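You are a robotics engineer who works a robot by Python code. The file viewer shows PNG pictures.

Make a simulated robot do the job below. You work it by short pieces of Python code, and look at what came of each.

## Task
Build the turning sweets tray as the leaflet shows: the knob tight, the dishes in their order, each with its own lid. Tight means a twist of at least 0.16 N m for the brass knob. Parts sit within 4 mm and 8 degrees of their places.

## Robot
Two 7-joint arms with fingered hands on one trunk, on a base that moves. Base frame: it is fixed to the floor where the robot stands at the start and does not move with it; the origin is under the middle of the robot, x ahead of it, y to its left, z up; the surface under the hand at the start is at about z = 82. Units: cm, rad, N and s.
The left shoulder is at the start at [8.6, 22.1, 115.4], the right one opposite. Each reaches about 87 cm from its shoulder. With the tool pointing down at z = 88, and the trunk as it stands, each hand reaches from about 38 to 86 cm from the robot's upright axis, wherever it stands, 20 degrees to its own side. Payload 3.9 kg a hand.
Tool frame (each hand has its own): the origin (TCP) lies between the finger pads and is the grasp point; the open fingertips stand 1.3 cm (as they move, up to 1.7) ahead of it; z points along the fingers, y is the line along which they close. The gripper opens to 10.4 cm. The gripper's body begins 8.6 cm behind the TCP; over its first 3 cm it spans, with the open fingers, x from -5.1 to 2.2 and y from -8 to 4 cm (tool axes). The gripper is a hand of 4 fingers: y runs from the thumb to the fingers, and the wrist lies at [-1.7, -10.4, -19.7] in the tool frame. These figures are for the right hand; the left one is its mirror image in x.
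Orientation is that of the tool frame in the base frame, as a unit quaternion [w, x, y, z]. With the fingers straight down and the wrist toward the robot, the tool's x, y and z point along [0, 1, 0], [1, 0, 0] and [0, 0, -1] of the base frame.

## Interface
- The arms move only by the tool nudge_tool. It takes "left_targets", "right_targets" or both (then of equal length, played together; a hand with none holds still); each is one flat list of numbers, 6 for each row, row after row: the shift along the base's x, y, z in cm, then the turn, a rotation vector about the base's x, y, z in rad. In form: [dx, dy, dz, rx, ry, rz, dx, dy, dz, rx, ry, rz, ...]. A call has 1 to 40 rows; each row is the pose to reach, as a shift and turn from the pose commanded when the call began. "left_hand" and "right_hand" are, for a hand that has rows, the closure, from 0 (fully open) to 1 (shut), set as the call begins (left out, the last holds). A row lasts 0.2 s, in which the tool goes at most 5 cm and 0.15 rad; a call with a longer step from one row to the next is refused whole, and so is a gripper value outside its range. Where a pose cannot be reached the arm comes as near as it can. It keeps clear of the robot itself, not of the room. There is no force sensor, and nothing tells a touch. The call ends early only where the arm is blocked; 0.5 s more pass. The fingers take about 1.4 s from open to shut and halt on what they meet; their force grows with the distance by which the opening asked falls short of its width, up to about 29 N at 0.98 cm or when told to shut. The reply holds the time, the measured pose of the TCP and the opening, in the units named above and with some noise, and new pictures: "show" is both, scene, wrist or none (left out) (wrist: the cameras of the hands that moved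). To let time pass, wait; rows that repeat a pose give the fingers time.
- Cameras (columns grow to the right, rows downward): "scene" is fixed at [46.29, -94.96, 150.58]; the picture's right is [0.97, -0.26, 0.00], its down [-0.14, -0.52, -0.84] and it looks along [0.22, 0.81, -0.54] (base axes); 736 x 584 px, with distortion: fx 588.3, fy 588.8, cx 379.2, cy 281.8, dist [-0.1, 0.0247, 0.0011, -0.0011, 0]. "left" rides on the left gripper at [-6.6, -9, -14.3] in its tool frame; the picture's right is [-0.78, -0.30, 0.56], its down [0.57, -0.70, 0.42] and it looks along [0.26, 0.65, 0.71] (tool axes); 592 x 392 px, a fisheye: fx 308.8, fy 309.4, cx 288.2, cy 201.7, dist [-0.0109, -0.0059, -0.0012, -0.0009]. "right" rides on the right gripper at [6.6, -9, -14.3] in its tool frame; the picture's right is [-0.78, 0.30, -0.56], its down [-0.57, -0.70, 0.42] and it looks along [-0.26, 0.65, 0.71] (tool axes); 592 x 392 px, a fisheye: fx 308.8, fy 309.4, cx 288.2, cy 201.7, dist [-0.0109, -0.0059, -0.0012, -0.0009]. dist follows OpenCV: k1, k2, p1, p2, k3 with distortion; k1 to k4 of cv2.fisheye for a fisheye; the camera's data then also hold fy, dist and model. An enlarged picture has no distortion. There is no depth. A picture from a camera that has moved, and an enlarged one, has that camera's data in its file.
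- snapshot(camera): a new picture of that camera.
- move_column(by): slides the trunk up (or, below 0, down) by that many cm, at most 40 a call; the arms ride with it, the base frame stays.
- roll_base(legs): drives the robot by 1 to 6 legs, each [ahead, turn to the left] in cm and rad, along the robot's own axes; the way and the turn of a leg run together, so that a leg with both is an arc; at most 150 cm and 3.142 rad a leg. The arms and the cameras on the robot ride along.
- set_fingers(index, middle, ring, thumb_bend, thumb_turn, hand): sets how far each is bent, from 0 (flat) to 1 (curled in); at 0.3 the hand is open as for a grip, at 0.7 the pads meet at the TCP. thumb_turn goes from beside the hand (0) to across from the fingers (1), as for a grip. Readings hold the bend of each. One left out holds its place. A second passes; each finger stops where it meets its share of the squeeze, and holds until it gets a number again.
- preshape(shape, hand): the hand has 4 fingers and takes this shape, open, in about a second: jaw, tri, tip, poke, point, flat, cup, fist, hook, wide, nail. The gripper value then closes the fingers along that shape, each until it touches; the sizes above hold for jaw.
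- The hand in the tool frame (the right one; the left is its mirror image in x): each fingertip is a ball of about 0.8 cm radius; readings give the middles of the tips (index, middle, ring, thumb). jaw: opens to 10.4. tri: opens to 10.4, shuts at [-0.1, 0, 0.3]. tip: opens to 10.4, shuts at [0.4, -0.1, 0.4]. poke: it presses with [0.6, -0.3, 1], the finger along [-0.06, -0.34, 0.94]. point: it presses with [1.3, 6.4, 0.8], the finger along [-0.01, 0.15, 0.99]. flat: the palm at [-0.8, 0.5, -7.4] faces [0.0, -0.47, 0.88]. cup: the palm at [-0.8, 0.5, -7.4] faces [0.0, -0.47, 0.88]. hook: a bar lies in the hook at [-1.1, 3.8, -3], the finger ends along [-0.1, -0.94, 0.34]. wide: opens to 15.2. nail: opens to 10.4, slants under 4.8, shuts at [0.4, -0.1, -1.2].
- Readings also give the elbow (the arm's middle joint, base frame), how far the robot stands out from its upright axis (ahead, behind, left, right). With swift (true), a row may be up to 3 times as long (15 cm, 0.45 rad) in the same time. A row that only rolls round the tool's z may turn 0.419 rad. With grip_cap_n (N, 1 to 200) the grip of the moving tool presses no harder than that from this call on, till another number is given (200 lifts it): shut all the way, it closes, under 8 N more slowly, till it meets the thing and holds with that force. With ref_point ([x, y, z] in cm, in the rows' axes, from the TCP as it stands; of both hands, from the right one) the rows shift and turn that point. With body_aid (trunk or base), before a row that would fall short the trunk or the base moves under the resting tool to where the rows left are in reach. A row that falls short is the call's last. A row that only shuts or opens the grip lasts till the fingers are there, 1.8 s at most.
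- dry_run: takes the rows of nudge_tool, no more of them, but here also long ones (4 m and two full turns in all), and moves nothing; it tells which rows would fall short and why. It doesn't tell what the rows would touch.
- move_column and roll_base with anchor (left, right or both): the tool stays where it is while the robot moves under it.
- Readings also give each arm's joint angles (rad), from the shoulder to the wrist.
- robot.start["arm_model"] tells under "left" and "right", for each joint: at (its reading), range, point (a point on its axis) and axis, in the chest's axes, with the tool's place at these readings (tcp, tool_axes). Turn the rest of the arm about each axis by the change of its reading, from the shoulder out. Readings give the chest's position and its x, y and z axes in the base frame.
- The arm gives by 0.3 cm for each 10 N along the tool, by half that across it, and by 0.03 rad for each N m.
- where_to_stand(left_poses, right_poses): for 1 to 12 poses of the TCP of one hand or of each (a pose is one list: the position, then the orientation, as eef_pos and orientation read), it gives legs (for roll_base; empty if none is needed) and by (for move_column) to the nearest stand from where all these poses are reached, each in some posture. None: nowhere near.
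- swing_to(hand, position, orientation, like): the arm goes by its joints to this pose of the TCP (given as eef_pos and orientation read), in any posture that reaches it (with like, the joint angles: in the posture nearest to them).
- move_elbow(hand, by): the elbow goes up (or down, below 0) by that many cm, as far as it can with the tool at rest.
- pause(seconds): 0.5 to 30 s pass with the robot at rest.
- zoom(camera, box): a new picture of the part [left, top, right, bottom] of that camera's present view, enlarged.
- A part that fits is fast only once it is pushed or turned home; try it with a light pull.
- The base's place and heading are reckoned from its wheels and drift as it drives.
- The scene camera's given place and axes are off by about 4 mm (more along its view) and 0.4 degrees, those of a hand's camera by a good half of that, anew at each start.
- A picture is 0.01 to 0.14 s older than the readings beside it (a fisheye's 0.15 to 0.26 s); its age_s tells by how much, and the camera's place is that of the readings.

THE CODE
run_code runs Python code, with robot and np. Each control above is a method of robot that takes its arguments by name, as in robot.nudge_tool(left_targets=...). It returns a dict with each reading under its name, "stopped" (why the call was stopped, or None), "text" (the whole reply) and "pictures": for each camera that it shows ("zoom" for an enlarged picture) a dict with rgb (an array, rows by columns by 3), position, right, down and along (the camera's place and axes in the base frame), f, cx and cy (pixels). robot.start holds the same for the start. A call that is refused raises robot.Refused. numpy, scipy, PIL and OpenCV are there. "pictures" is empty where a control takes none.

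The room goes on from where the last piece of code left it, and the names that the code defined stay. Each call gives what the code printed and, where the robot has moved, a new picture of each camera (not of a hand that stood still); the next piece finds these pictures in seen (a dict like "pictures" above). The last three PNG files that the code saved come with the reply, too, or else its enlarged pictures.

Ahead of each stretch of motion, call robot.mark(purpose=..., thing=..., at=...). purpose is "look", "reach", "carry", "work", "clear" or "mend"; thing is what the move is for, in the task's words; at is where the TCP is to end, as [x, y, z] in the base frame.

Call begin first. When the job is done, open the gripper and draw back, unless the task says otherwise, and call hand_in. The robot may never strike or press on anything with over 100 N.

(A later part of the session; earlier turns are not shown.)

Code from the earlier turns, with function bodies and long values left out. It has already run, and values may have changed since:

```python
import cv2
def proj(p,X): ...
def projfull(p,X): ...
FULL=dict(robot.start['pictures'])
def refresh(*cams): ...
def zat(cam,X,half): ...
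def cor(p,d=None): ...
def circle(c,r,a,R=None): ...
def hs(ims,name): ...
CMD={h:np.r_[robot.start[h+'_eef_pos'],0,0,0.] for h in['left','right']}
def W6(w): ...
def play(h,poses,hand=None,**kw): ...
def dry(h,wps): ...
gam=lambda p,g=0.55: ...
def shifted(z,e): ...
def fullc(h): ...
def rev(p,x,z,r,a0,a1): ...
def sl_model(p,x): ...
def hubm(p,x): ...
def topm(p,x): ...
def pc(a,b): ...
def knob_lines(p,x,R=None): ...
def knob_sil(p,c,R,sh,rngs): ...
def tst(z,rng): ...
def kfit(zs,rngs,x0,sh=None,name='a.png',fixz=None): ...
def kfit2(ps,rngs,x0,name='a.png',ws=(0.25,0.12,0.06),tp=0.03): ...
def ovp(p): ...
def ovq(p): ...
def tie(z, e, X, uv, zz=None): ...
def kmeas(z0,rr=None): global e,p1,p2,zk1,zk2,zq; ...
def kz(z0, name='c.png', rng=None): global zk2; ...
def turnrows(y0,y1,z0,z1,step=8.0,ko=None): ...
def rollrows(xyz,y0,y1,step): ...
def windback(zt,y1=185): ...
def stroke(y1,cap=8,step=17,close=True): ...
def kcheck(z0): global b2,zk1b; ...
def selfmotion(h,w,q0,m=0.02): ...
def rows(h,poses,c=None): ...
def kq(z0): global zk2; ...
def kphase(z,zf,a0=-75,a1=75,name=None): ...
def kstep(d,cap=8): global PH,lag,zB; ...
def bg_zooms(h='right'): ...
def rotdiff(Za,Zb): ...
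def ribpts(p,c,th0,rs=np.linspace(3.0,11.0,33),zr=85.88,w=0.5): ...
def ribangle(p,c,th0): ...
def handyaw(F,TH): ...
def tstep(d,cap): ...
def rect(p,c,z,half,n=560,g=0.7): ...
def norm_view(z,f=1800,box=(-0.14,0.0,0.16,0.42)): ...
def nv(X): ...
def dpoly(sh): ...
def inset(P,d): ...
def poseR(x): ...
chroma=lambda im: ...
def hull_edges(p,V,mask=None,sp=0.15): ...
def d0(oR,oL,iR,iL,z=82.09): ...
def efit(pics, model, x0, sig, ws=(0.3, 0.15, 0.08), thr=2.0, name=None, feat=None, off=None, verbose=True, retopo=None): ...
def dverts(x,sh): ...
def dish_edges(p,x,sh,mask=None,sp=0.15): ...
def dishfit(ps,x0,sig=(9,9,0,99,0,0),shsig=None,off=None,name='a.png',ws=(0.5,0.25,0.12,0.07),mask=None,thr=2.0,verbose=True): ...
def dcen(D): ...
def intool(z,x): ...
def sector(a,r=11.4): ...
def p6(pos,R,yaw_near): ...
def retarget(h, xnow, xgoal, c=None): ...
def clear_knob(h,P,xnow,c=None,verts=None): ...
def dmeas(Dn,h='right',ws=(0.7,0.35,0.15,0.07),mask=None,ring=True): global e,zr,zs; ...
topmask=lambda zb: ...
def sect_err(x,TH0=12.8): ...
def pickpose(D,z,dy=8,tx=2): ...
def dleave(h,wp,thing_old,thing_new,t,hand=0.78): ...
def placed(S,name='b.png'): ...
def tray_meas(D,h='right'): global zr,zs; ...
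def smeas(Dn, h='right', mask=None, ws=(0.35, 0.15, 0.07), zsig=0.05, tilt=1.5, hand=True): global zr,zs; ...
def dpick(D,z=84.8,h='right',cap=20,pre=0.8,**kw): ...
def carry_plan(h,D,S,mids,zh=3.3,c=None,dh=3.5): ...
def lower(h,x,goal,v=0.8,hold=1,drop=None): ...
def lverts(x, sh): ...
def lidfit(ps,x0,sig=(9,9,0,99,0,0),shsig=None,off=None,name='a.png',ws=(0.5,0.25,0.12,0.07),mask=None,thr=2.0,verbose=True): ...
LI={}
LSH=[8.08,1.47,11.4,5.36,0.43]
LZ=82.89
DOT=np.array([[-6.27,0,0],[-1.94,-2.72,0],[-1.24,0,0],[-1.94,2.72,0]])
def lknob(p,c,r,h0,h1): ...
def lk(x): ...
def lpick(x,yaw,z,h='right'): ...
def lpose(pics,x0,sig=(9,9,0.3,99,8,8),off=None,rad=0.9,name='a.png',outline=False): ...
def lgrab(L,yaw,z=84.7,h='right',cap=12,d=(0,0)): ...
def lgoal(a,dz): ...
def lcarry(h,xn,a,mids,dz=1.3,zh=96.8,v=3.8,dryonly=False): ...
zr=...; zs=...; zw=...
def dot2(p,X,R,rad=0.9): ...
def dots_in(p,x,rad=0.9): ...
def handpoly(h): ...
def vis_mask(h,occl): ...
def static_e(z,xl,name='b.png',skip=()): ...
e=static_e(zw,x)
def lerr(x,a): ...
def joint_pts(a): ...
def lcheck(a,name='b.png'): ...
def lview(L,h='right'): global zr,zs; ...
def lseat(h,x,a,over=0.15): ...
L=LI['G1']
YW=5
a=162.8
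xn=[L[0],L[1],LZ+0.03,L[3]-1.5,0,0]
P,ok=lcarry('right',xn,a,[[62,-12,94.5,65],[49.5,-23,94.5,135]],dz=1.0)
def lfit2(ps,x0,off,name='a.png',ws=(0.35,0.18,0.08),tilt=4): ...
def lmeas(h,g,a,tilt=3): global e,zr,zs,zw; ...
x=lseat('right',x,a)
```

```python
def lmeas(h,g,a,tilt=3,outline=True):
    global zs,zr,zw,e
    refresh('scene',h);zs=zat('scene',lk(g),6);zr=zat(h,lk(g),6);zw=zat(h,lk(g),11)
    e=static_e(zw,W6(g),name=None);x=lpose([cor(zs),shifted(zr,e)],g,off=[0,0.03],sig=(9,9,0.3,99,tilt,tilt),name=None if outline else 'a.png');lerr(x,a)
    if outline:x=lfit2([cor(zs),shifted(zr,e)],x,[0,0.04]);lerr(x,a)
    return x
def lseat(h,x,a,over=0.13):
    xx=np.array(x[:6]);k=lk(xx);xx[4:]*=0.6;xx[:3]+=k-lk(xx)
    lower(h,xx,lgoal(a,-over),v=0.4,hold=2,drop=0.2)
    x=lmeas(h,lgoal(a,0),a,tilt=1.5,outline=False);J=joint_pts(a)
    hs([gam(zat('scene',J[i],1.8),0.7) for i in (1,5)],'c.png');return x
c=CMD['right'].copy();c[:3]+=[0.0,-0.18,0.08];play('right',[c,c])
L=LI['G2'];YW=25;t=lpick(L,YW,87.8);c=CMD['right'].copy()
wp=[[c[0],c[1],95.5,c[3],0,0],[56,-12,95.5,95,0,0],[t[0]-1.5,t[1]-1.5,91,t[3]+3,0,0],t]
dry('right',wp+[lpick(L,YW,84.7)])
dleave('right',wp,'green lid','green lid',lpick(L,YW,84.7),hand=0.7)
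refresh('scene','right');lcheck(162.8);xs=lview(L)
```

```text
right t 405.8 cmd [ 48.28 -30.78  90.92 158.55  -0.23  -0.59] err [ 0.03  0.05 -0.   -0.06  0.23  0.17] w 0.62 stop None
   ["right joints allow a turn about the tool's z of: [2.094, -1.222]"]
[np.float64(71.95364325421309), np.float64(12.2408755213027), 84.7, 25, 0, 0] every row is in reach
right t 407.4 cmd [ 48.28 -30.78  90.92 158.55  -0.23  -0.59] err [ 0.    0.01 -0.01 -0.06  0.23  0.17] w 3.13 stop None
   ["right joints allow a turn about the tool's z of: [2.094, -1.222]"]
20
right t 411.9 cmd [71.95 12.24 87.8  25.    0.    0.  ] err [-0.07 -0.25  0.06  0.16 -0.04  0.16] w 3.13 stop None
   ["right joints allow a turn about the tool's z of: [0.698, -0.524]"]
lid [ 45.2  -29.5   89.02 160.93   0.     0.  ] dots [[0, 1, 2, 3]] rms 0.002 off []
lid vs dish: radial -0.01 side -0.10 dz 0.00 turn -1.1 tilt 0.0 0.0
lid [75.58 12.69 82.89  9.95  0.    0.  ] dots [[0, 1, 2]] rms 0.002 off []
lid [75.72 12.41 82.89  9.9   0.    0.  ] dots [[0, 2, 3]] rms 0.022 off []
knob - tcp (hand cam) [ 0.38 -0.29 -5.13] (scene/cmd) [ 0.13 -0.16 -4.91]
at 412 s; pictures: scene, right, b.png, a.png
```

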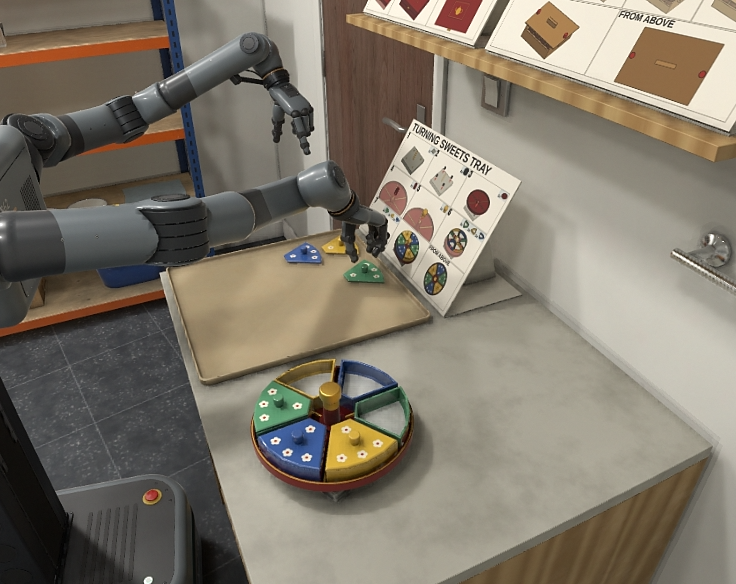

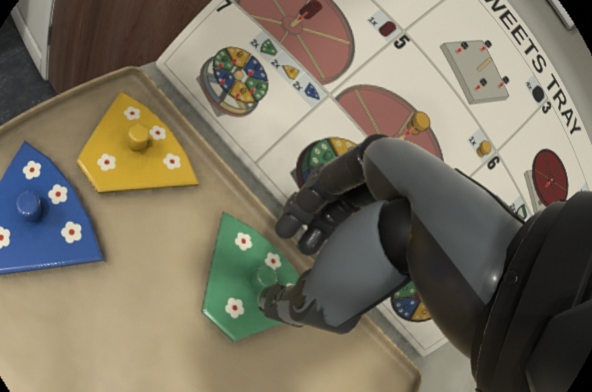

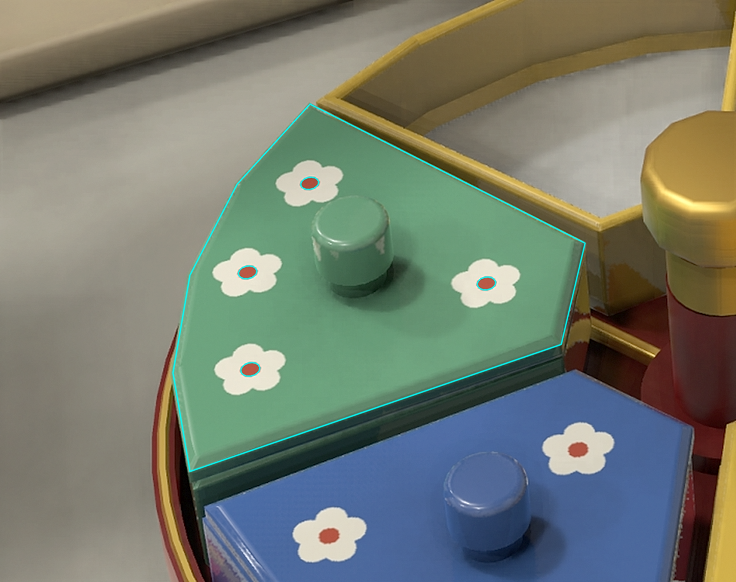

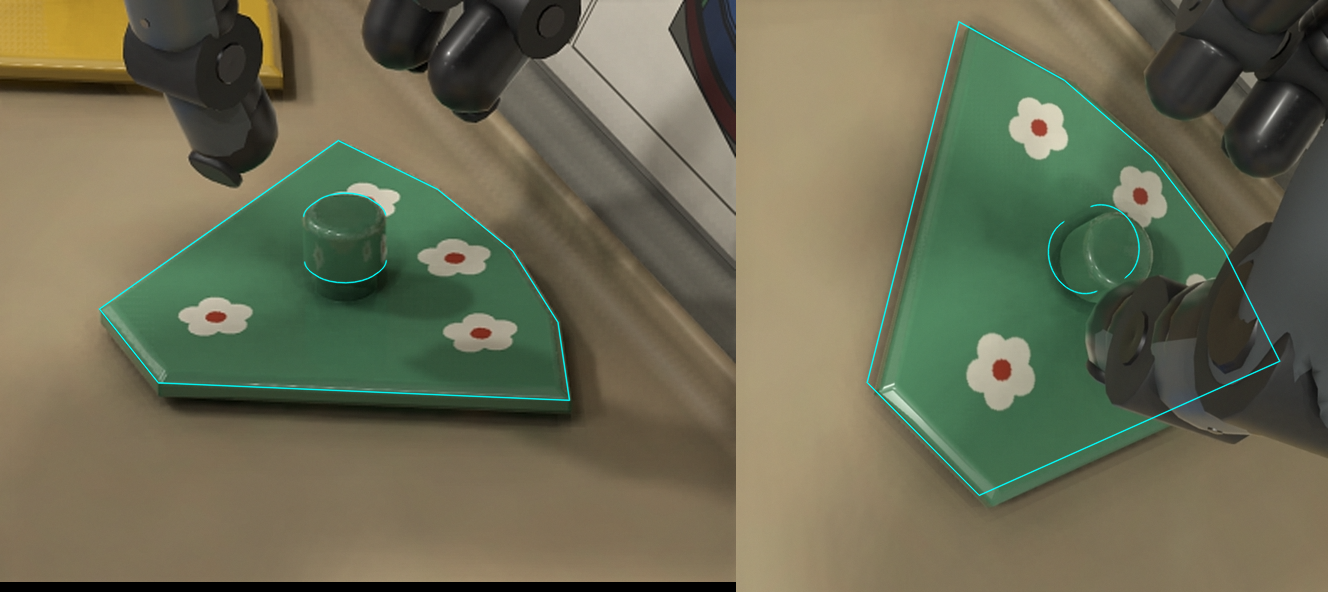

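```python
a=-17.2
t=lgrab(L,YW,84.72,d=(0.08,-0.02))
xn=[L[0],L[1],LZ+0.03,L[3]-1.5,0,0]
P,ok=lcarry('right',xn,a,[[67.5,-14,94,10]],dz=1.0)
if ok:
    robot.mark(purpose='carry',thing='green lid',at=[float(P[-1][0]),float(P[-1][1]),90.8])
    play('right',list(P)+[P[-1]]*2)
    x=lmeas('right',lgoal(a,1.0),a)
```

```text
right t 413.4 cmd [72.03 12.22 84.72 25.    0.    0.  ] err [-0.04 -0.03  0.05  0.16 -0.04  0.16] w 3.13 stop None
   ["right joints allow a turn about the tool's z of: [0.698, -0.349]"]
right t 414.9 cmd [72.03 12.22 84.72 25.    0.    0.  ] err [-0.02 -0.04  0.07  0.16 -0.1   0.06] w 1.0 stop None
   ["right joints allow a turn about the tool's z of: [0.698, -0.349]"]
[[0.8, 1.06, 0.4], [-1.14, 1.12, 0.38], [-3.0, -0.77, -5.33], [0.0, -1.62, 0.28]]
17 knob clearance 1.8 [ 63.5 -35.3  91.8  -0.6   0.    0. ] every row is in reach
right t 418.8 cmd [ 63.5  -35.31  91.82  -0.56   0.     0.  ] err [ 0.08  0.16  0.1   0.23 -0.   -0.16] w 0.56 stop None
   ["right joints allow a turn about the tool's z of: [2.618, -1.92]"]
fit [ 0.001 -0.156 -0.113 -0.094 -0.068  0.392] n [235] med 0.01 off []
lid [ 67.01 -36.72  90.   -17.97  -1.28   2.5 ] dots [[0, 1, 2], [0, 3]] rms 0.004 off [[-0.03, -0.0, -0.01]]
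lid vs dish: radial 0.20 side -0.20 dz 1.13 turn -0.9 tilt -1.3 2.5
lid vs dish: radial 0.20 side -0.21 dz 1.14 turn -0.7 tilt -1.2 2.6
at 419 s; pictures: scene, right, a.png
```

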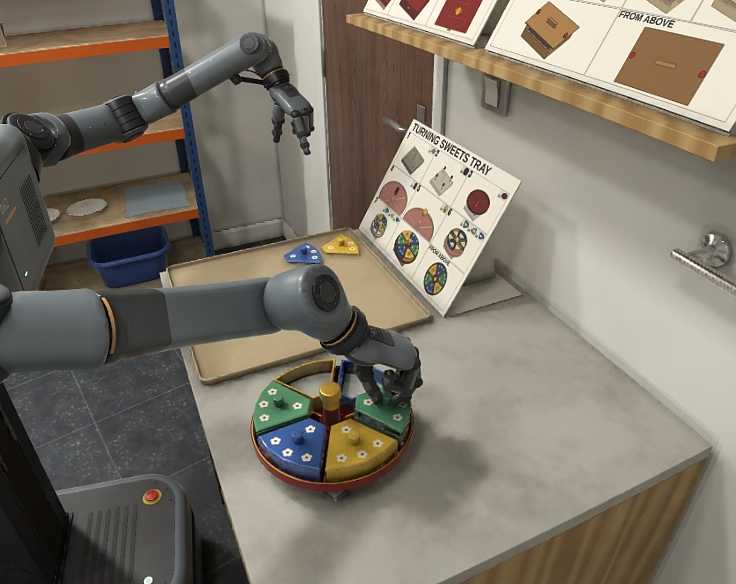

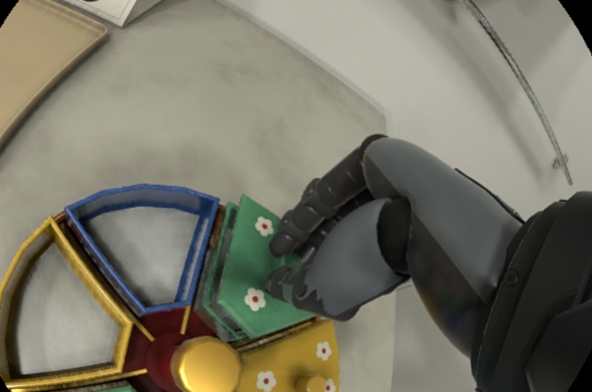

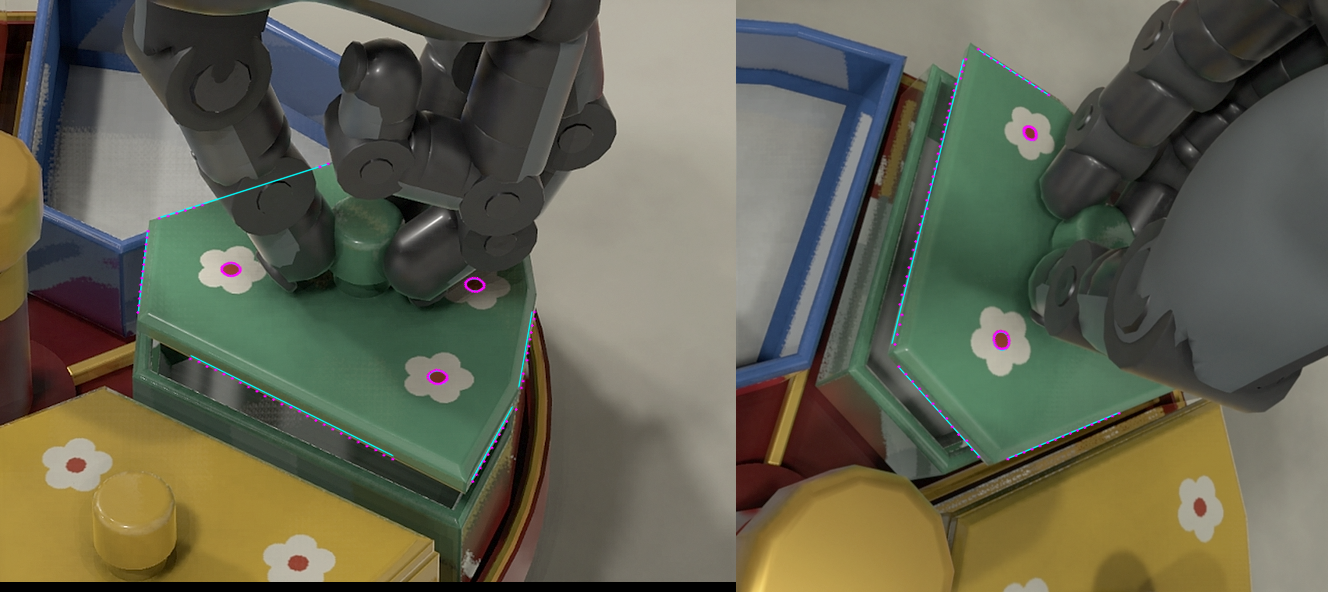

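```python
x2=x.copy();k=lk(x2);x2[4:]/=0.65;x2[:3]+=k-lk(x2)
x=lseat('right',x2,a)
```

```text
right t 420.5 cmd [ 63.28 -35.06  90.54   0.16  -2.58   0.33] err [ 0.12  0.12  0.31  0.    0.23 -0.09] w 0.63 stop None
   ["right joints allow a turn about the tool's z of: [2.618, -0.349]"]
fit [ 0.099 -0.04  -0.111 -0.141 -0.058  0.272] n [262] med 0.011 off []
lid [ 66.9  -36.38  89.01 -16.41  -0.04   0.03] dots [[0, 1, 2], [0, 3]] rms 0.004 off [[0.02, -0.0, 0.0]]
lid vs dish: radial -0.01 side -0.00 dz -0.01 turn 0.7 tilt -0.0 0.0
at 421 s; pictures: scene, right, a.png, c.png
```

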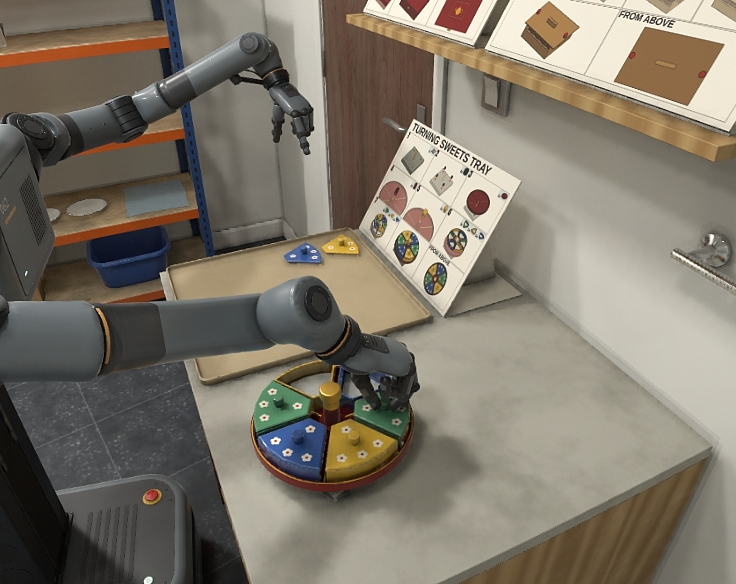

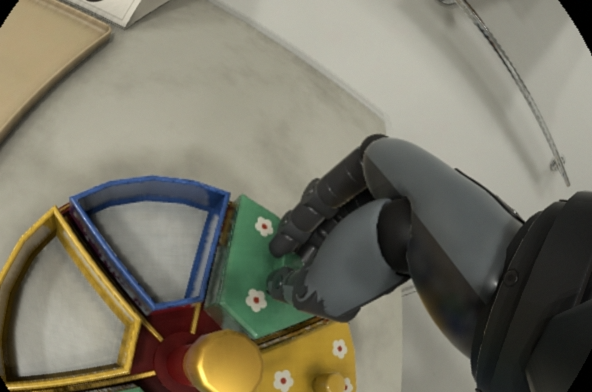

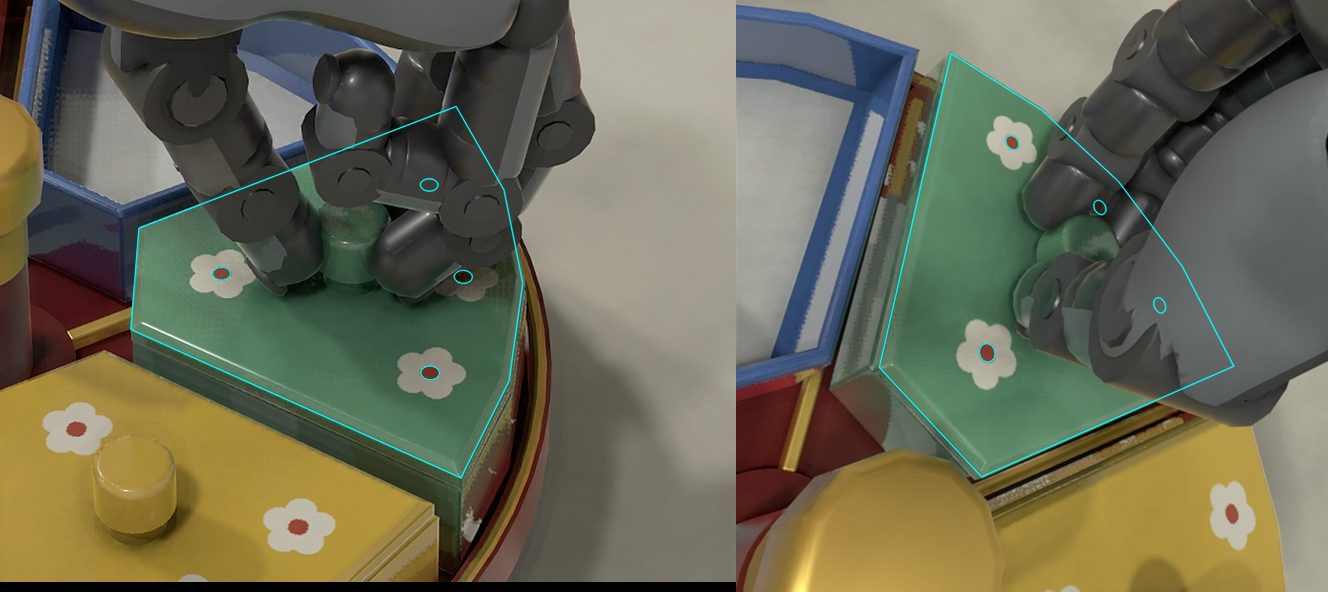

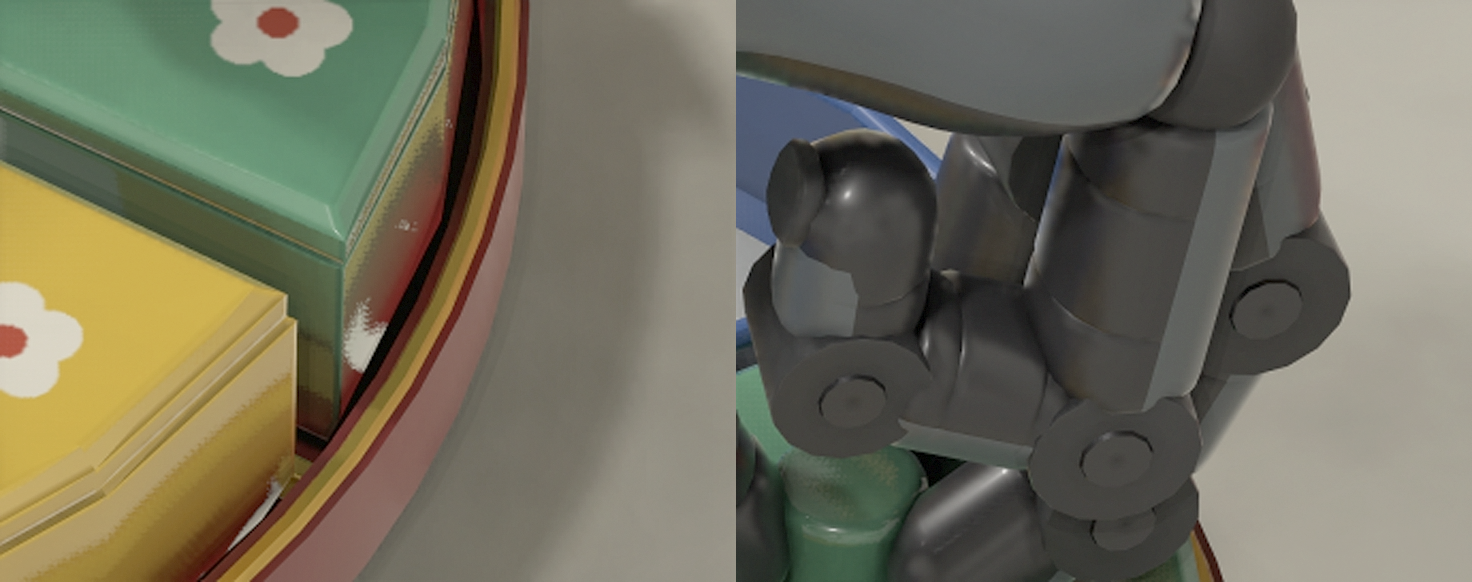

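```python
c=CMD['right'].copy();c[2]+=0.3;robot.mark(purpose='clear',thing='green lid',at=[c[0],c[1],95]);play('right',[c])
L=LI['B2'];YW=35;t=lpick(L,YW,87.8)
wp=[[c[0],c[1],95,c[3],0,0],[62.5,-10,94.5,15,0,0],[t[0],t[1]-2.5,91,t[3]-1,0,0],t]
dry('right',wp+[lpick(L,YW,84.7)])
dleave('right',wp,'green lid','blue lid',lpick(L,YW,84.7),hand=0.7)
refresh('scene','right');lcheck(-17.2);xs=lview(L)
for yw in (25,35,45):dry('right',[lpick(LI['Y2'],yw,88),lpick(LI['Y2'],yw,84.7)])
```

```text
right t 420.9 cmd [ 63.28 -35.06  90.84   0.16  -2.58   0.33] err [ 0.13  0.12  0.04  0.    0.23 -0.09] w 0.63 stop None
   ["right joints allow a turn about the tool's z of: [2.618, -0.349]"]
[np.float64(60.36562208885019), np.float64(23.959582865113003), 84.7, 35, 0, 0] every row is in reach
right t 422.3 cmd [ 63.28 -35.06  90.84   0.16  -2.58   0.33] err [ 0.25  0.11  0.03  0.    0.23 -0.09] w 3.06 stop None
   ["right joints allow a turn about the tool's z of: [2.618, -0.349]"]
18
right t 426.3 cmd [60.37 23.96 87.8  35.    0.    0.  ] err [-0.26 -0.09  0.18 -0.28  0.31  0.1 ] w 3.08 stop None
   ["right joints allow a turn about the tool's z of: [0.873, -0.873]"]
lid [ 66.89 -36.37  89.02 -16.26   0.     0.  ] dots [[0, 1, 2, 3]] rms 0.003 off []
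lid vs dish: radial -0.02 side -0.00 dz 0.00 turn 0.8 tilt 0.0 0.0
lid [64.02 24.42 82.89  9.97  0.    0.  ] dots [[0, 1, 2]] rms 0.002 off []
lid [63.88 24.45 82.89  9.91  0.    0.  ] dots [[0, 2, 3]] rms 0.015 off []
knob - tcp (hand cam) [ 0.27 -0.1  -5.07] (scene/cmd) [ 0.15 -0.15 -4.91]
[np.float64(69.60294485350563), np.float64(25.622421167655244), 84.7, 25, 0, 0] right hand would fall short: row 3, 4, 5, 6 (row 3: the arm would meet the robot's body; short by 0.3 cm and 0.0 rad; no clear posture reaches the last pose from here; it does with the base 10.0 cm ahead and 0.0 to the left and the trunk moved by -15.0; with body_aid the robot looks for a place from which the rows are in reach)
[np.float64(69.57711100572094), np.float64(25.597442110375194), 84.7, 35, 0, 0] right hand would fall short: row 4, 5, 6 (row 4: the arm is stretched; short by 3.0 cm and 0.0 rad; no clear posture reaches the last pose from here; it does with the base 10.0 cm ahead and 0.0 to the left and the trunk moved by -15.0; with body_aid the robot looks for a place from which the rows are in reach)
[np.float64(69.55600719990896), np.float64(25.568356540512934), 84.7, 45, 0, 0] right hand would fall short: row 3, 4, 5, 6 (row 3: the arm is stretched; short by 0.4 cm and 0.0 rad; no clear posture reaches the last pose from here; it does with the base 10.0 cm ahead and 0.0 to the left and the trunk moved by -15.0; with body_aid the robot looks for a place from which the rows are in reach)
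at 426 s; pictures: scene, right, b.png, a.png
```

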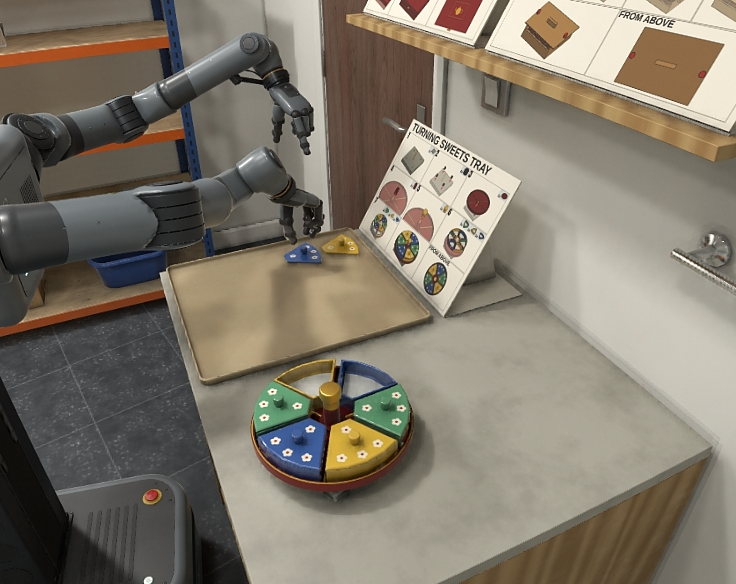

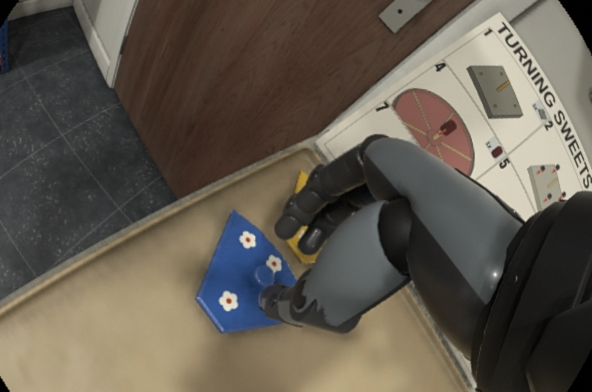

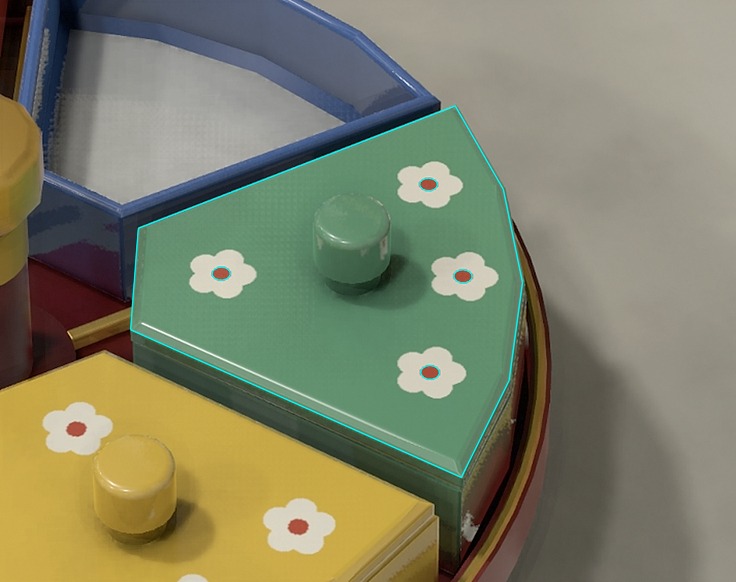

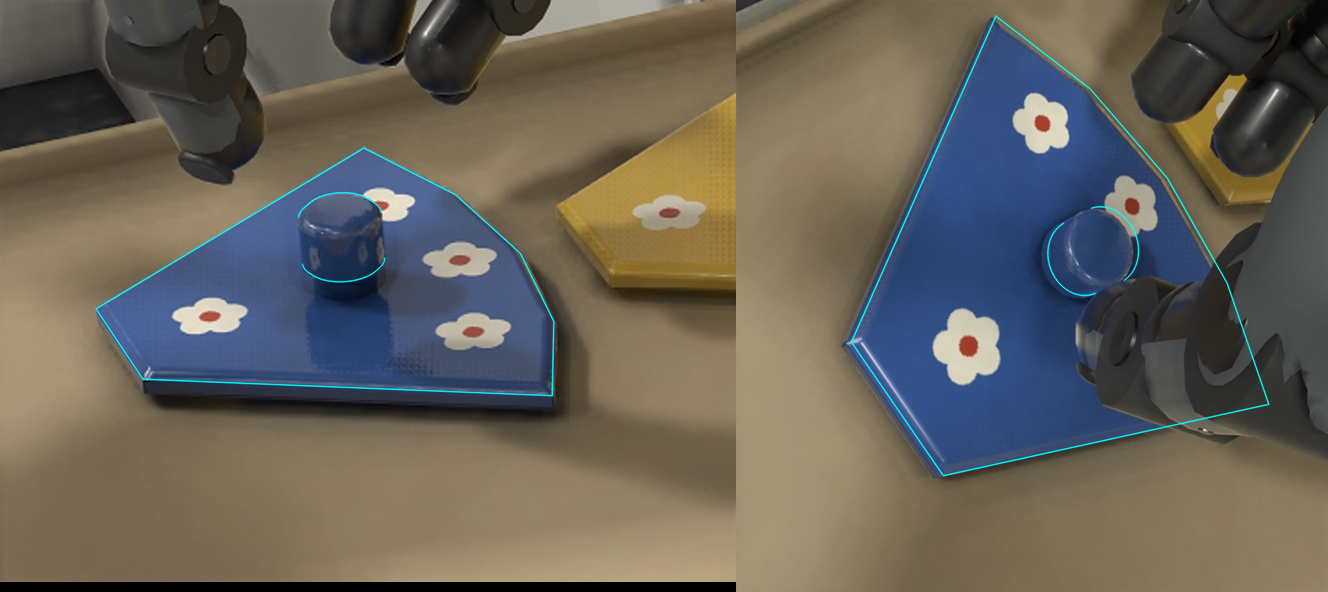

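```python
a=42.8
t=lgrab(L,YW,84.72,d=(0.06,0.02))
xn=[L[0],L[1],LZ+0.03,L[3]-1.5,0,0]
P,ok=lcarry('right',xn,a,[[61.5,-5,94,55]],dz=1.0)
if ok:
    robot.mark(purpose='carry',thing='blue lid',at=[float(P[-1][0]),float(P[-1][1]),90.8])
    play('right',list(P)+[P[-1]]*2)
    x=lmeas('right',lgoal(a,1.0),a)
```

```text
right t 427.8 cmd [60.43 23.98 84.72 35.    0.    0.  ] err [ 0.03 -0.22  0.13 -0.28  0.21  0.15] w 3.08 stop None
   ["right joints allow a turn about the tool's z of: [0.698, -0.873]"]
right t 429.5 cmd [60.43 23.98 84.72 35.    0.    0.  ] err [ 0.03 -0.2   0.14 -0.28  0.21  0.15] w 0.77 stop None
   ["right joints allow a turn about the tool's z of: [0.698, -0.873]"]
[[0.74, 0.81, 0.44], [-1.13, 1.14, 0.4], [-2.99, -0.73, -5.8], [-0.06, -1.26, 0.25]]
18 knob clearance 1.7 [ 61.6 -27.7  91.8  69.1   0.    0. ] every row is in reach
right t 433.6 cmd [ 61.56 -27.74  91.82  69.11   0.     0.  ] err [-0.15 -0.11  0.13 -0.2  -0.11  0.02] w 0.57 stop None
   ["right joints allow a turn about the tool's z of: [3.491, -2.269]"]
fit [-0.045 -0.138 -0.133 -0.135 -0.295  0.199] n [300] med 0.013 off []
lid [ 64.54 -25.64  89.88  42.51  -0.97   1.14] dots [[0, 1], [0, 3]] rms 0.004 off [[0.05, 0.01, 0.03]]
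lid vs dish: radial 0.00 side -0.39 dz 0.93 turn -0.1 tilt -1.0 1.1
lid vs dish: radial -0.27 side -0.54 dz 1.23 turn 0.8 tilt 0.5 1.3
at 434 s; pictures: scene, right, a.png
```

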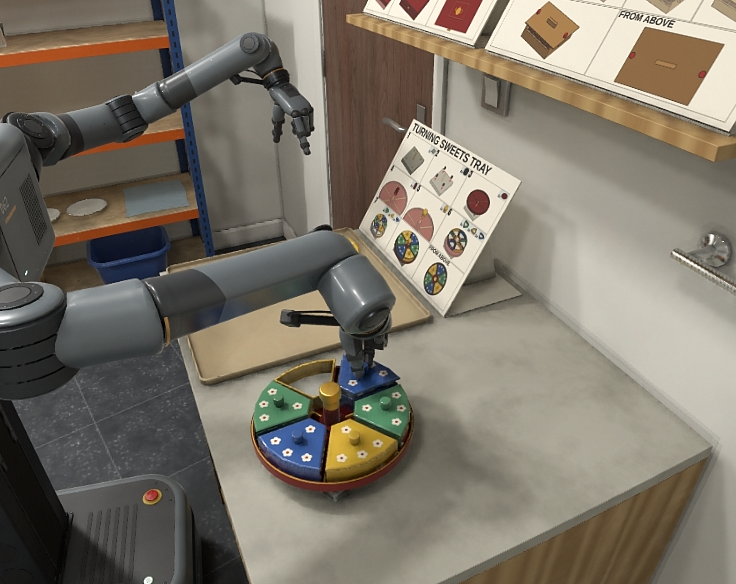

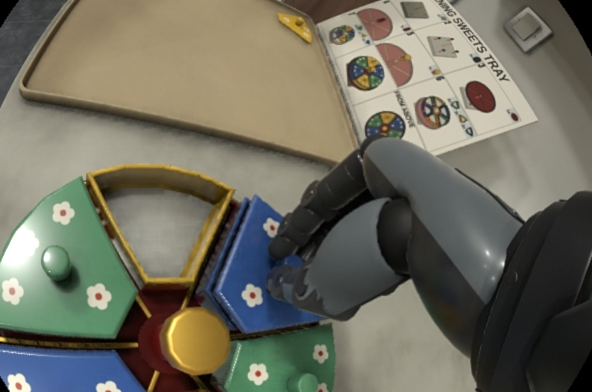

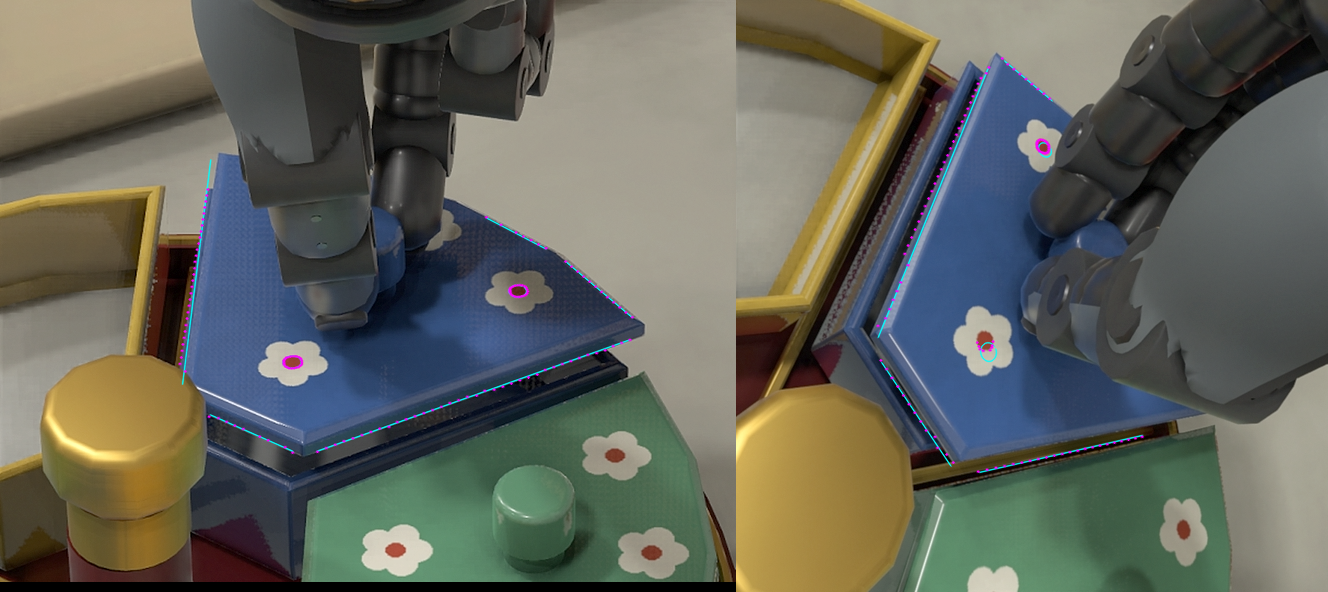

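```python
x=lpose([cor(zs),shifted(zr,e)],lgoal(a,1.0),off=[0,0.03],sig=(9,9,0.3,99,3,3),name='a.png');lerr(x,a)
x3=lfit2([cor(zs),shifted(zr,e)],x,[0,0.04],name='b.png',ws=(0.08,0.05));lerr(x3,a)
```

```text
lid [ 64.54 -25.64  89.88  42.51  -0.97   1.14] dots [[0, 1], [0, 3]] rms 0.004 off [[0.05, 0.01, 0.03]]
lid vs dish: radial 0.00 side -0.39 dz 0.93 turn -0.1 tilt -1.0 1.1
lid vs dish: radial -0.04 side -0.42 dz 0.97 turn -0.0 tilt -0.6 1.2
at 434 s; pictures: a.png, b.png
```

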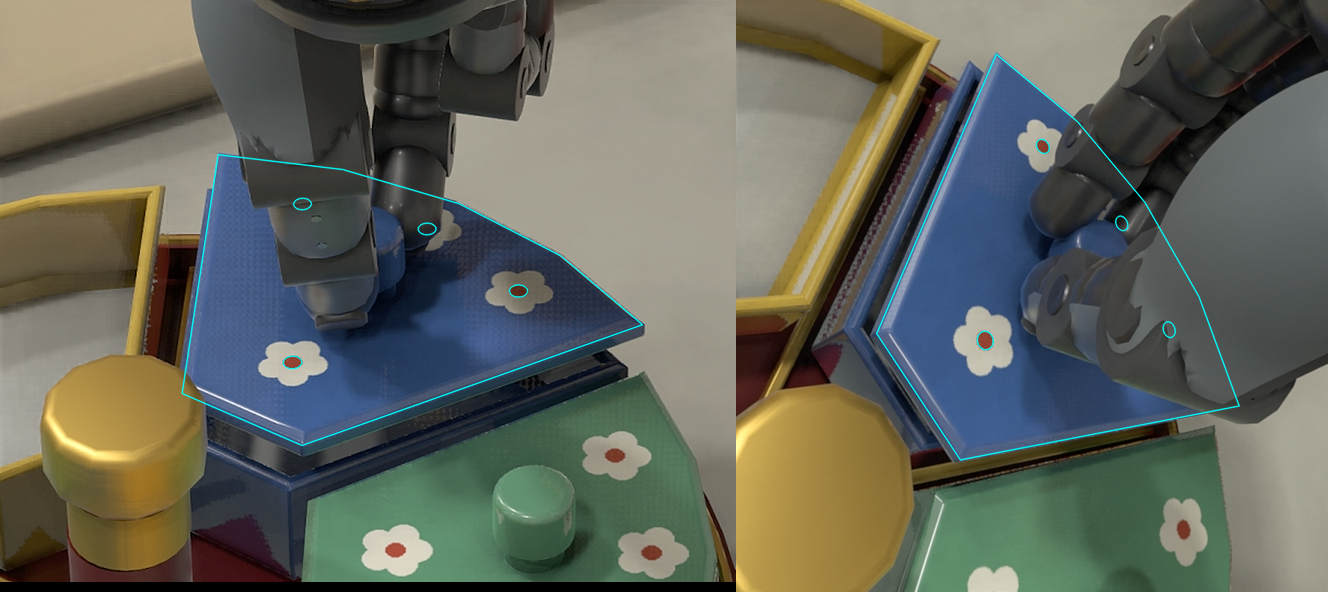

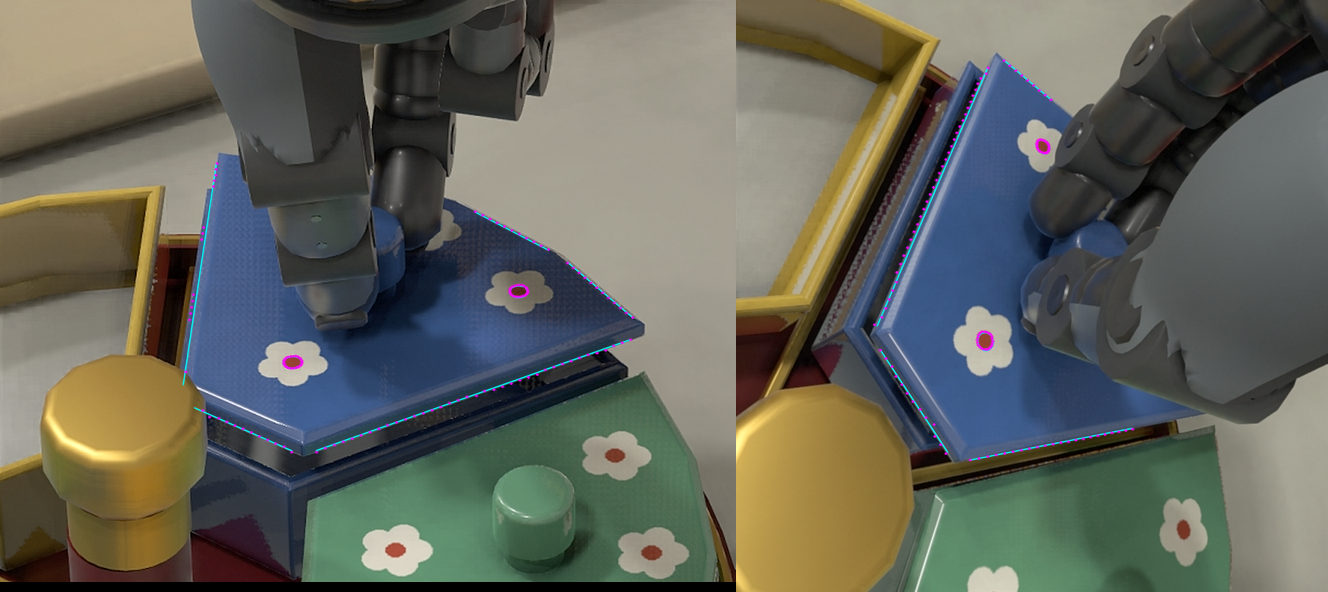

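```python
x=lseat('right',x3,a,over=0.08)
```

```text
right t 435.3 cmd [ 61.29 -27.43  90.77  69.15  -0.78   0.  ] err [ 0.01 -0.04  0.04  0.23  0.18 -0.13] w 0.6 stop None
   ["right joints allow a turn about the tool's z of: [3.491, -2.269]"]
fit [-0.099 -0.086 -0.216 -0.095 -0.241  0.118] n [276] med 0.012 off []
lid [ 64.42 -25.26  89.03  42.48  -0.13   0.09] dots [[0, 1], [0, 3]] rms 0.001 off [[0.01, 0.01, 0.01]]
lid vs dish: radial 0.17 side -0.03 dz 0.01 turn -0.1 tilt -0.1 0.1
at 435 s; pictures: scene, right, a.png, c.png
```

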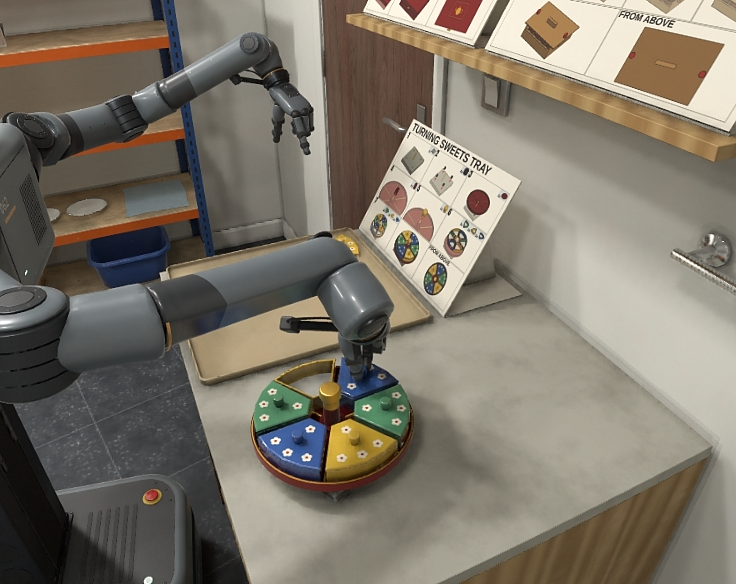

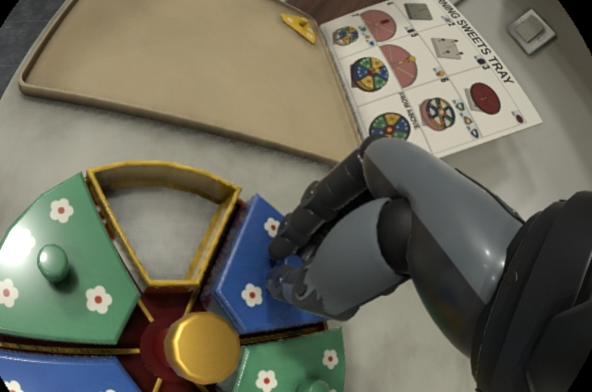

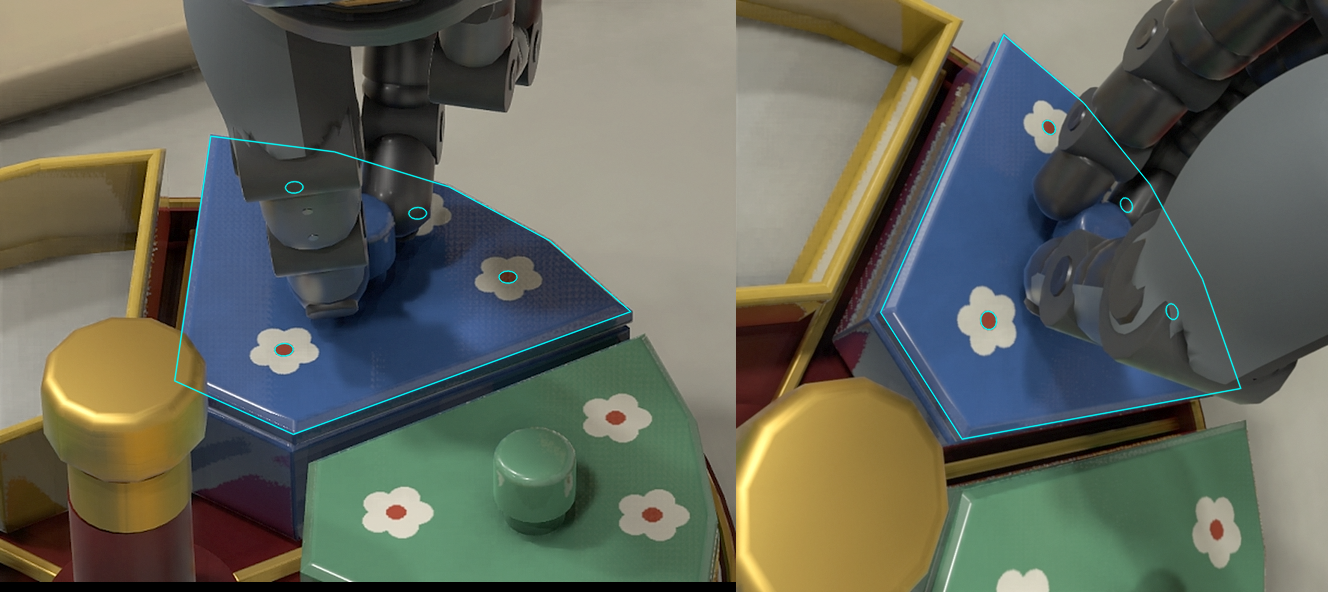

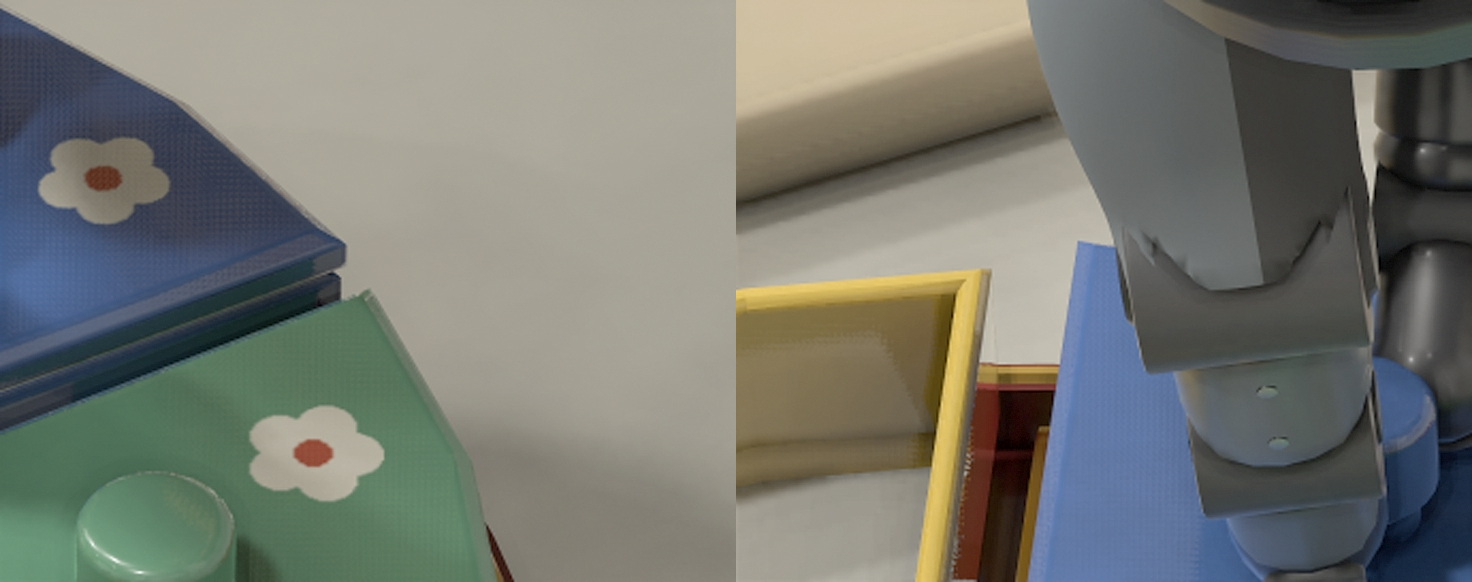

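```python
import inspect
print(CMD)
refresh('scene','right')
print(LI)
```

```text
{'left': array([ 62.,  40., 104., -55.,   0.,   0.]), 'right': array([ 61.289, -27.429,  90.768,  69.153,  -0.784,   0.002])}
{'G1': [np.float64(78.17872787384287), np.float64(-0.3229672038399964), 82.89, np.float64(9.949186899137473)], 'Y1': [np.float64(68.70043304933503), np.float64(-2.327502692397307), 82.89, np.float64(9.970654064721675)], 'B1': [np.float64(66.86608864861505), np.float64(10.847705725969023), 82.89, np.float64(9.924488662576474)], 'G2': [np.float64(75.57984637761658), np.float64(12.695511668679439), 82.89, np.float64(9.97239879024744)], 'B2': [np.float64(64.01774188222664), np.float64(24.438726848840968), 82.89, np.float64(9.964676868275095)], 'Y2': [np.float64(73.22961141150218), np.float64(26.074415772994765), 82.89, np.float64(9.929114060858883)]}
at 435 s; pictures: none, as the robot has not moved
```

```python
import cv2
from PIL import Image
s=robot.snapshot(camera='scene')['pictures']['scene']
Image.fromarray(s['rgb']).resize((1472,1168),Image.LANCZOS).save('a.png')
s2=robot.snapshot(camera='right')['pictures']['right']
Image.fromarray(s2['rgb']).resize((1184,784),Image.LANCZOS).save('b.png')
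import dis
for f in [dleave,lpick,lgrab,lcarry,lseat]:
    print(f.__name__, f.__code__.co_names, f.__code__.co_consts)
print(lgoal(102.8,1.0), lk(LI['Y2']), lk(lgoal(102.8,0)))
print(lpick(LI['Y2'],-75,84.72,'left'))
```

```text
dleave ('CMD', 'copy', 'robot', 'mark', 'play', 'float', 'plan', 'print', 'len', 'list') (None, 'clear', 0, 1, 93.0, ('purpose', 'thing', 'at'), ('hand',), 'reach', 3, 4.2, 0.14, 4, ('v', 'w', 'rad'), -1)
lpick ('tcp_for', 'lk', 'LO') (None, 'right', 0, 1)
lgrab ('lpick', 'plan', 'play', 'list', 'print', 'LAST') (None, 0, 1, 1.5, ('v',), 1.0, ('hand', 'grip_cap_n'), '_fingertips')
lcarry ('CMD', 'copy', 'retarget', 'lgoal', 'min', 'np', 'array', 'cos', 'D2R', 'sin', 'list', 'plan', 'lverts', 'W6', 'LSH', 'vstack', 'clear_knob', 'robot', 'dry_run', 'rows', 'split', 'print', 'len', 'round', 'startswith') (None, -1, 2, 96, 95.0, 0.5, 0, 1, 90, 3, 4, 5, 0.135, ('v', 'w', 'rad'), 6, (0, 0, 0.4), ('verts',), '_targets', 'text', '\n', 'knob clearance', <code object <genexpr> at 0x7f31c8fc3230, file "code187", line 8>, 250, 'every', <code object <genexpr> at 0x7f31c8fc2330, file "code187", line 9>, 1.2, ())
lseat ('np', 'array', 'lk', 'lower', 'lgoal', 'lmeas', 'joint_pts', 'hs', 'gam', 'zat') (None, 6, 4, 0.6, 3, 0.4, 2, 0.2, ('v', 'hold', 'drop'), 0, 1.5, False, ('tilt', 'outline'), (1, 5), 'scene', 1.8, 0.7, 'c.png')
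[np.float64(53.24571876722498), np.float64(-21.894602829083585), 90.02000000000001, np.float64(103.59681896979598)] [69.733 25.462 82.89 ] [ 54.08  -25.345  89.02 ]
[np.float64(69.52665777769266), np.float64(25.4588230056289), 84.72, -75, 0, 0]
at 435 s; pictures: a.png, b.png
```

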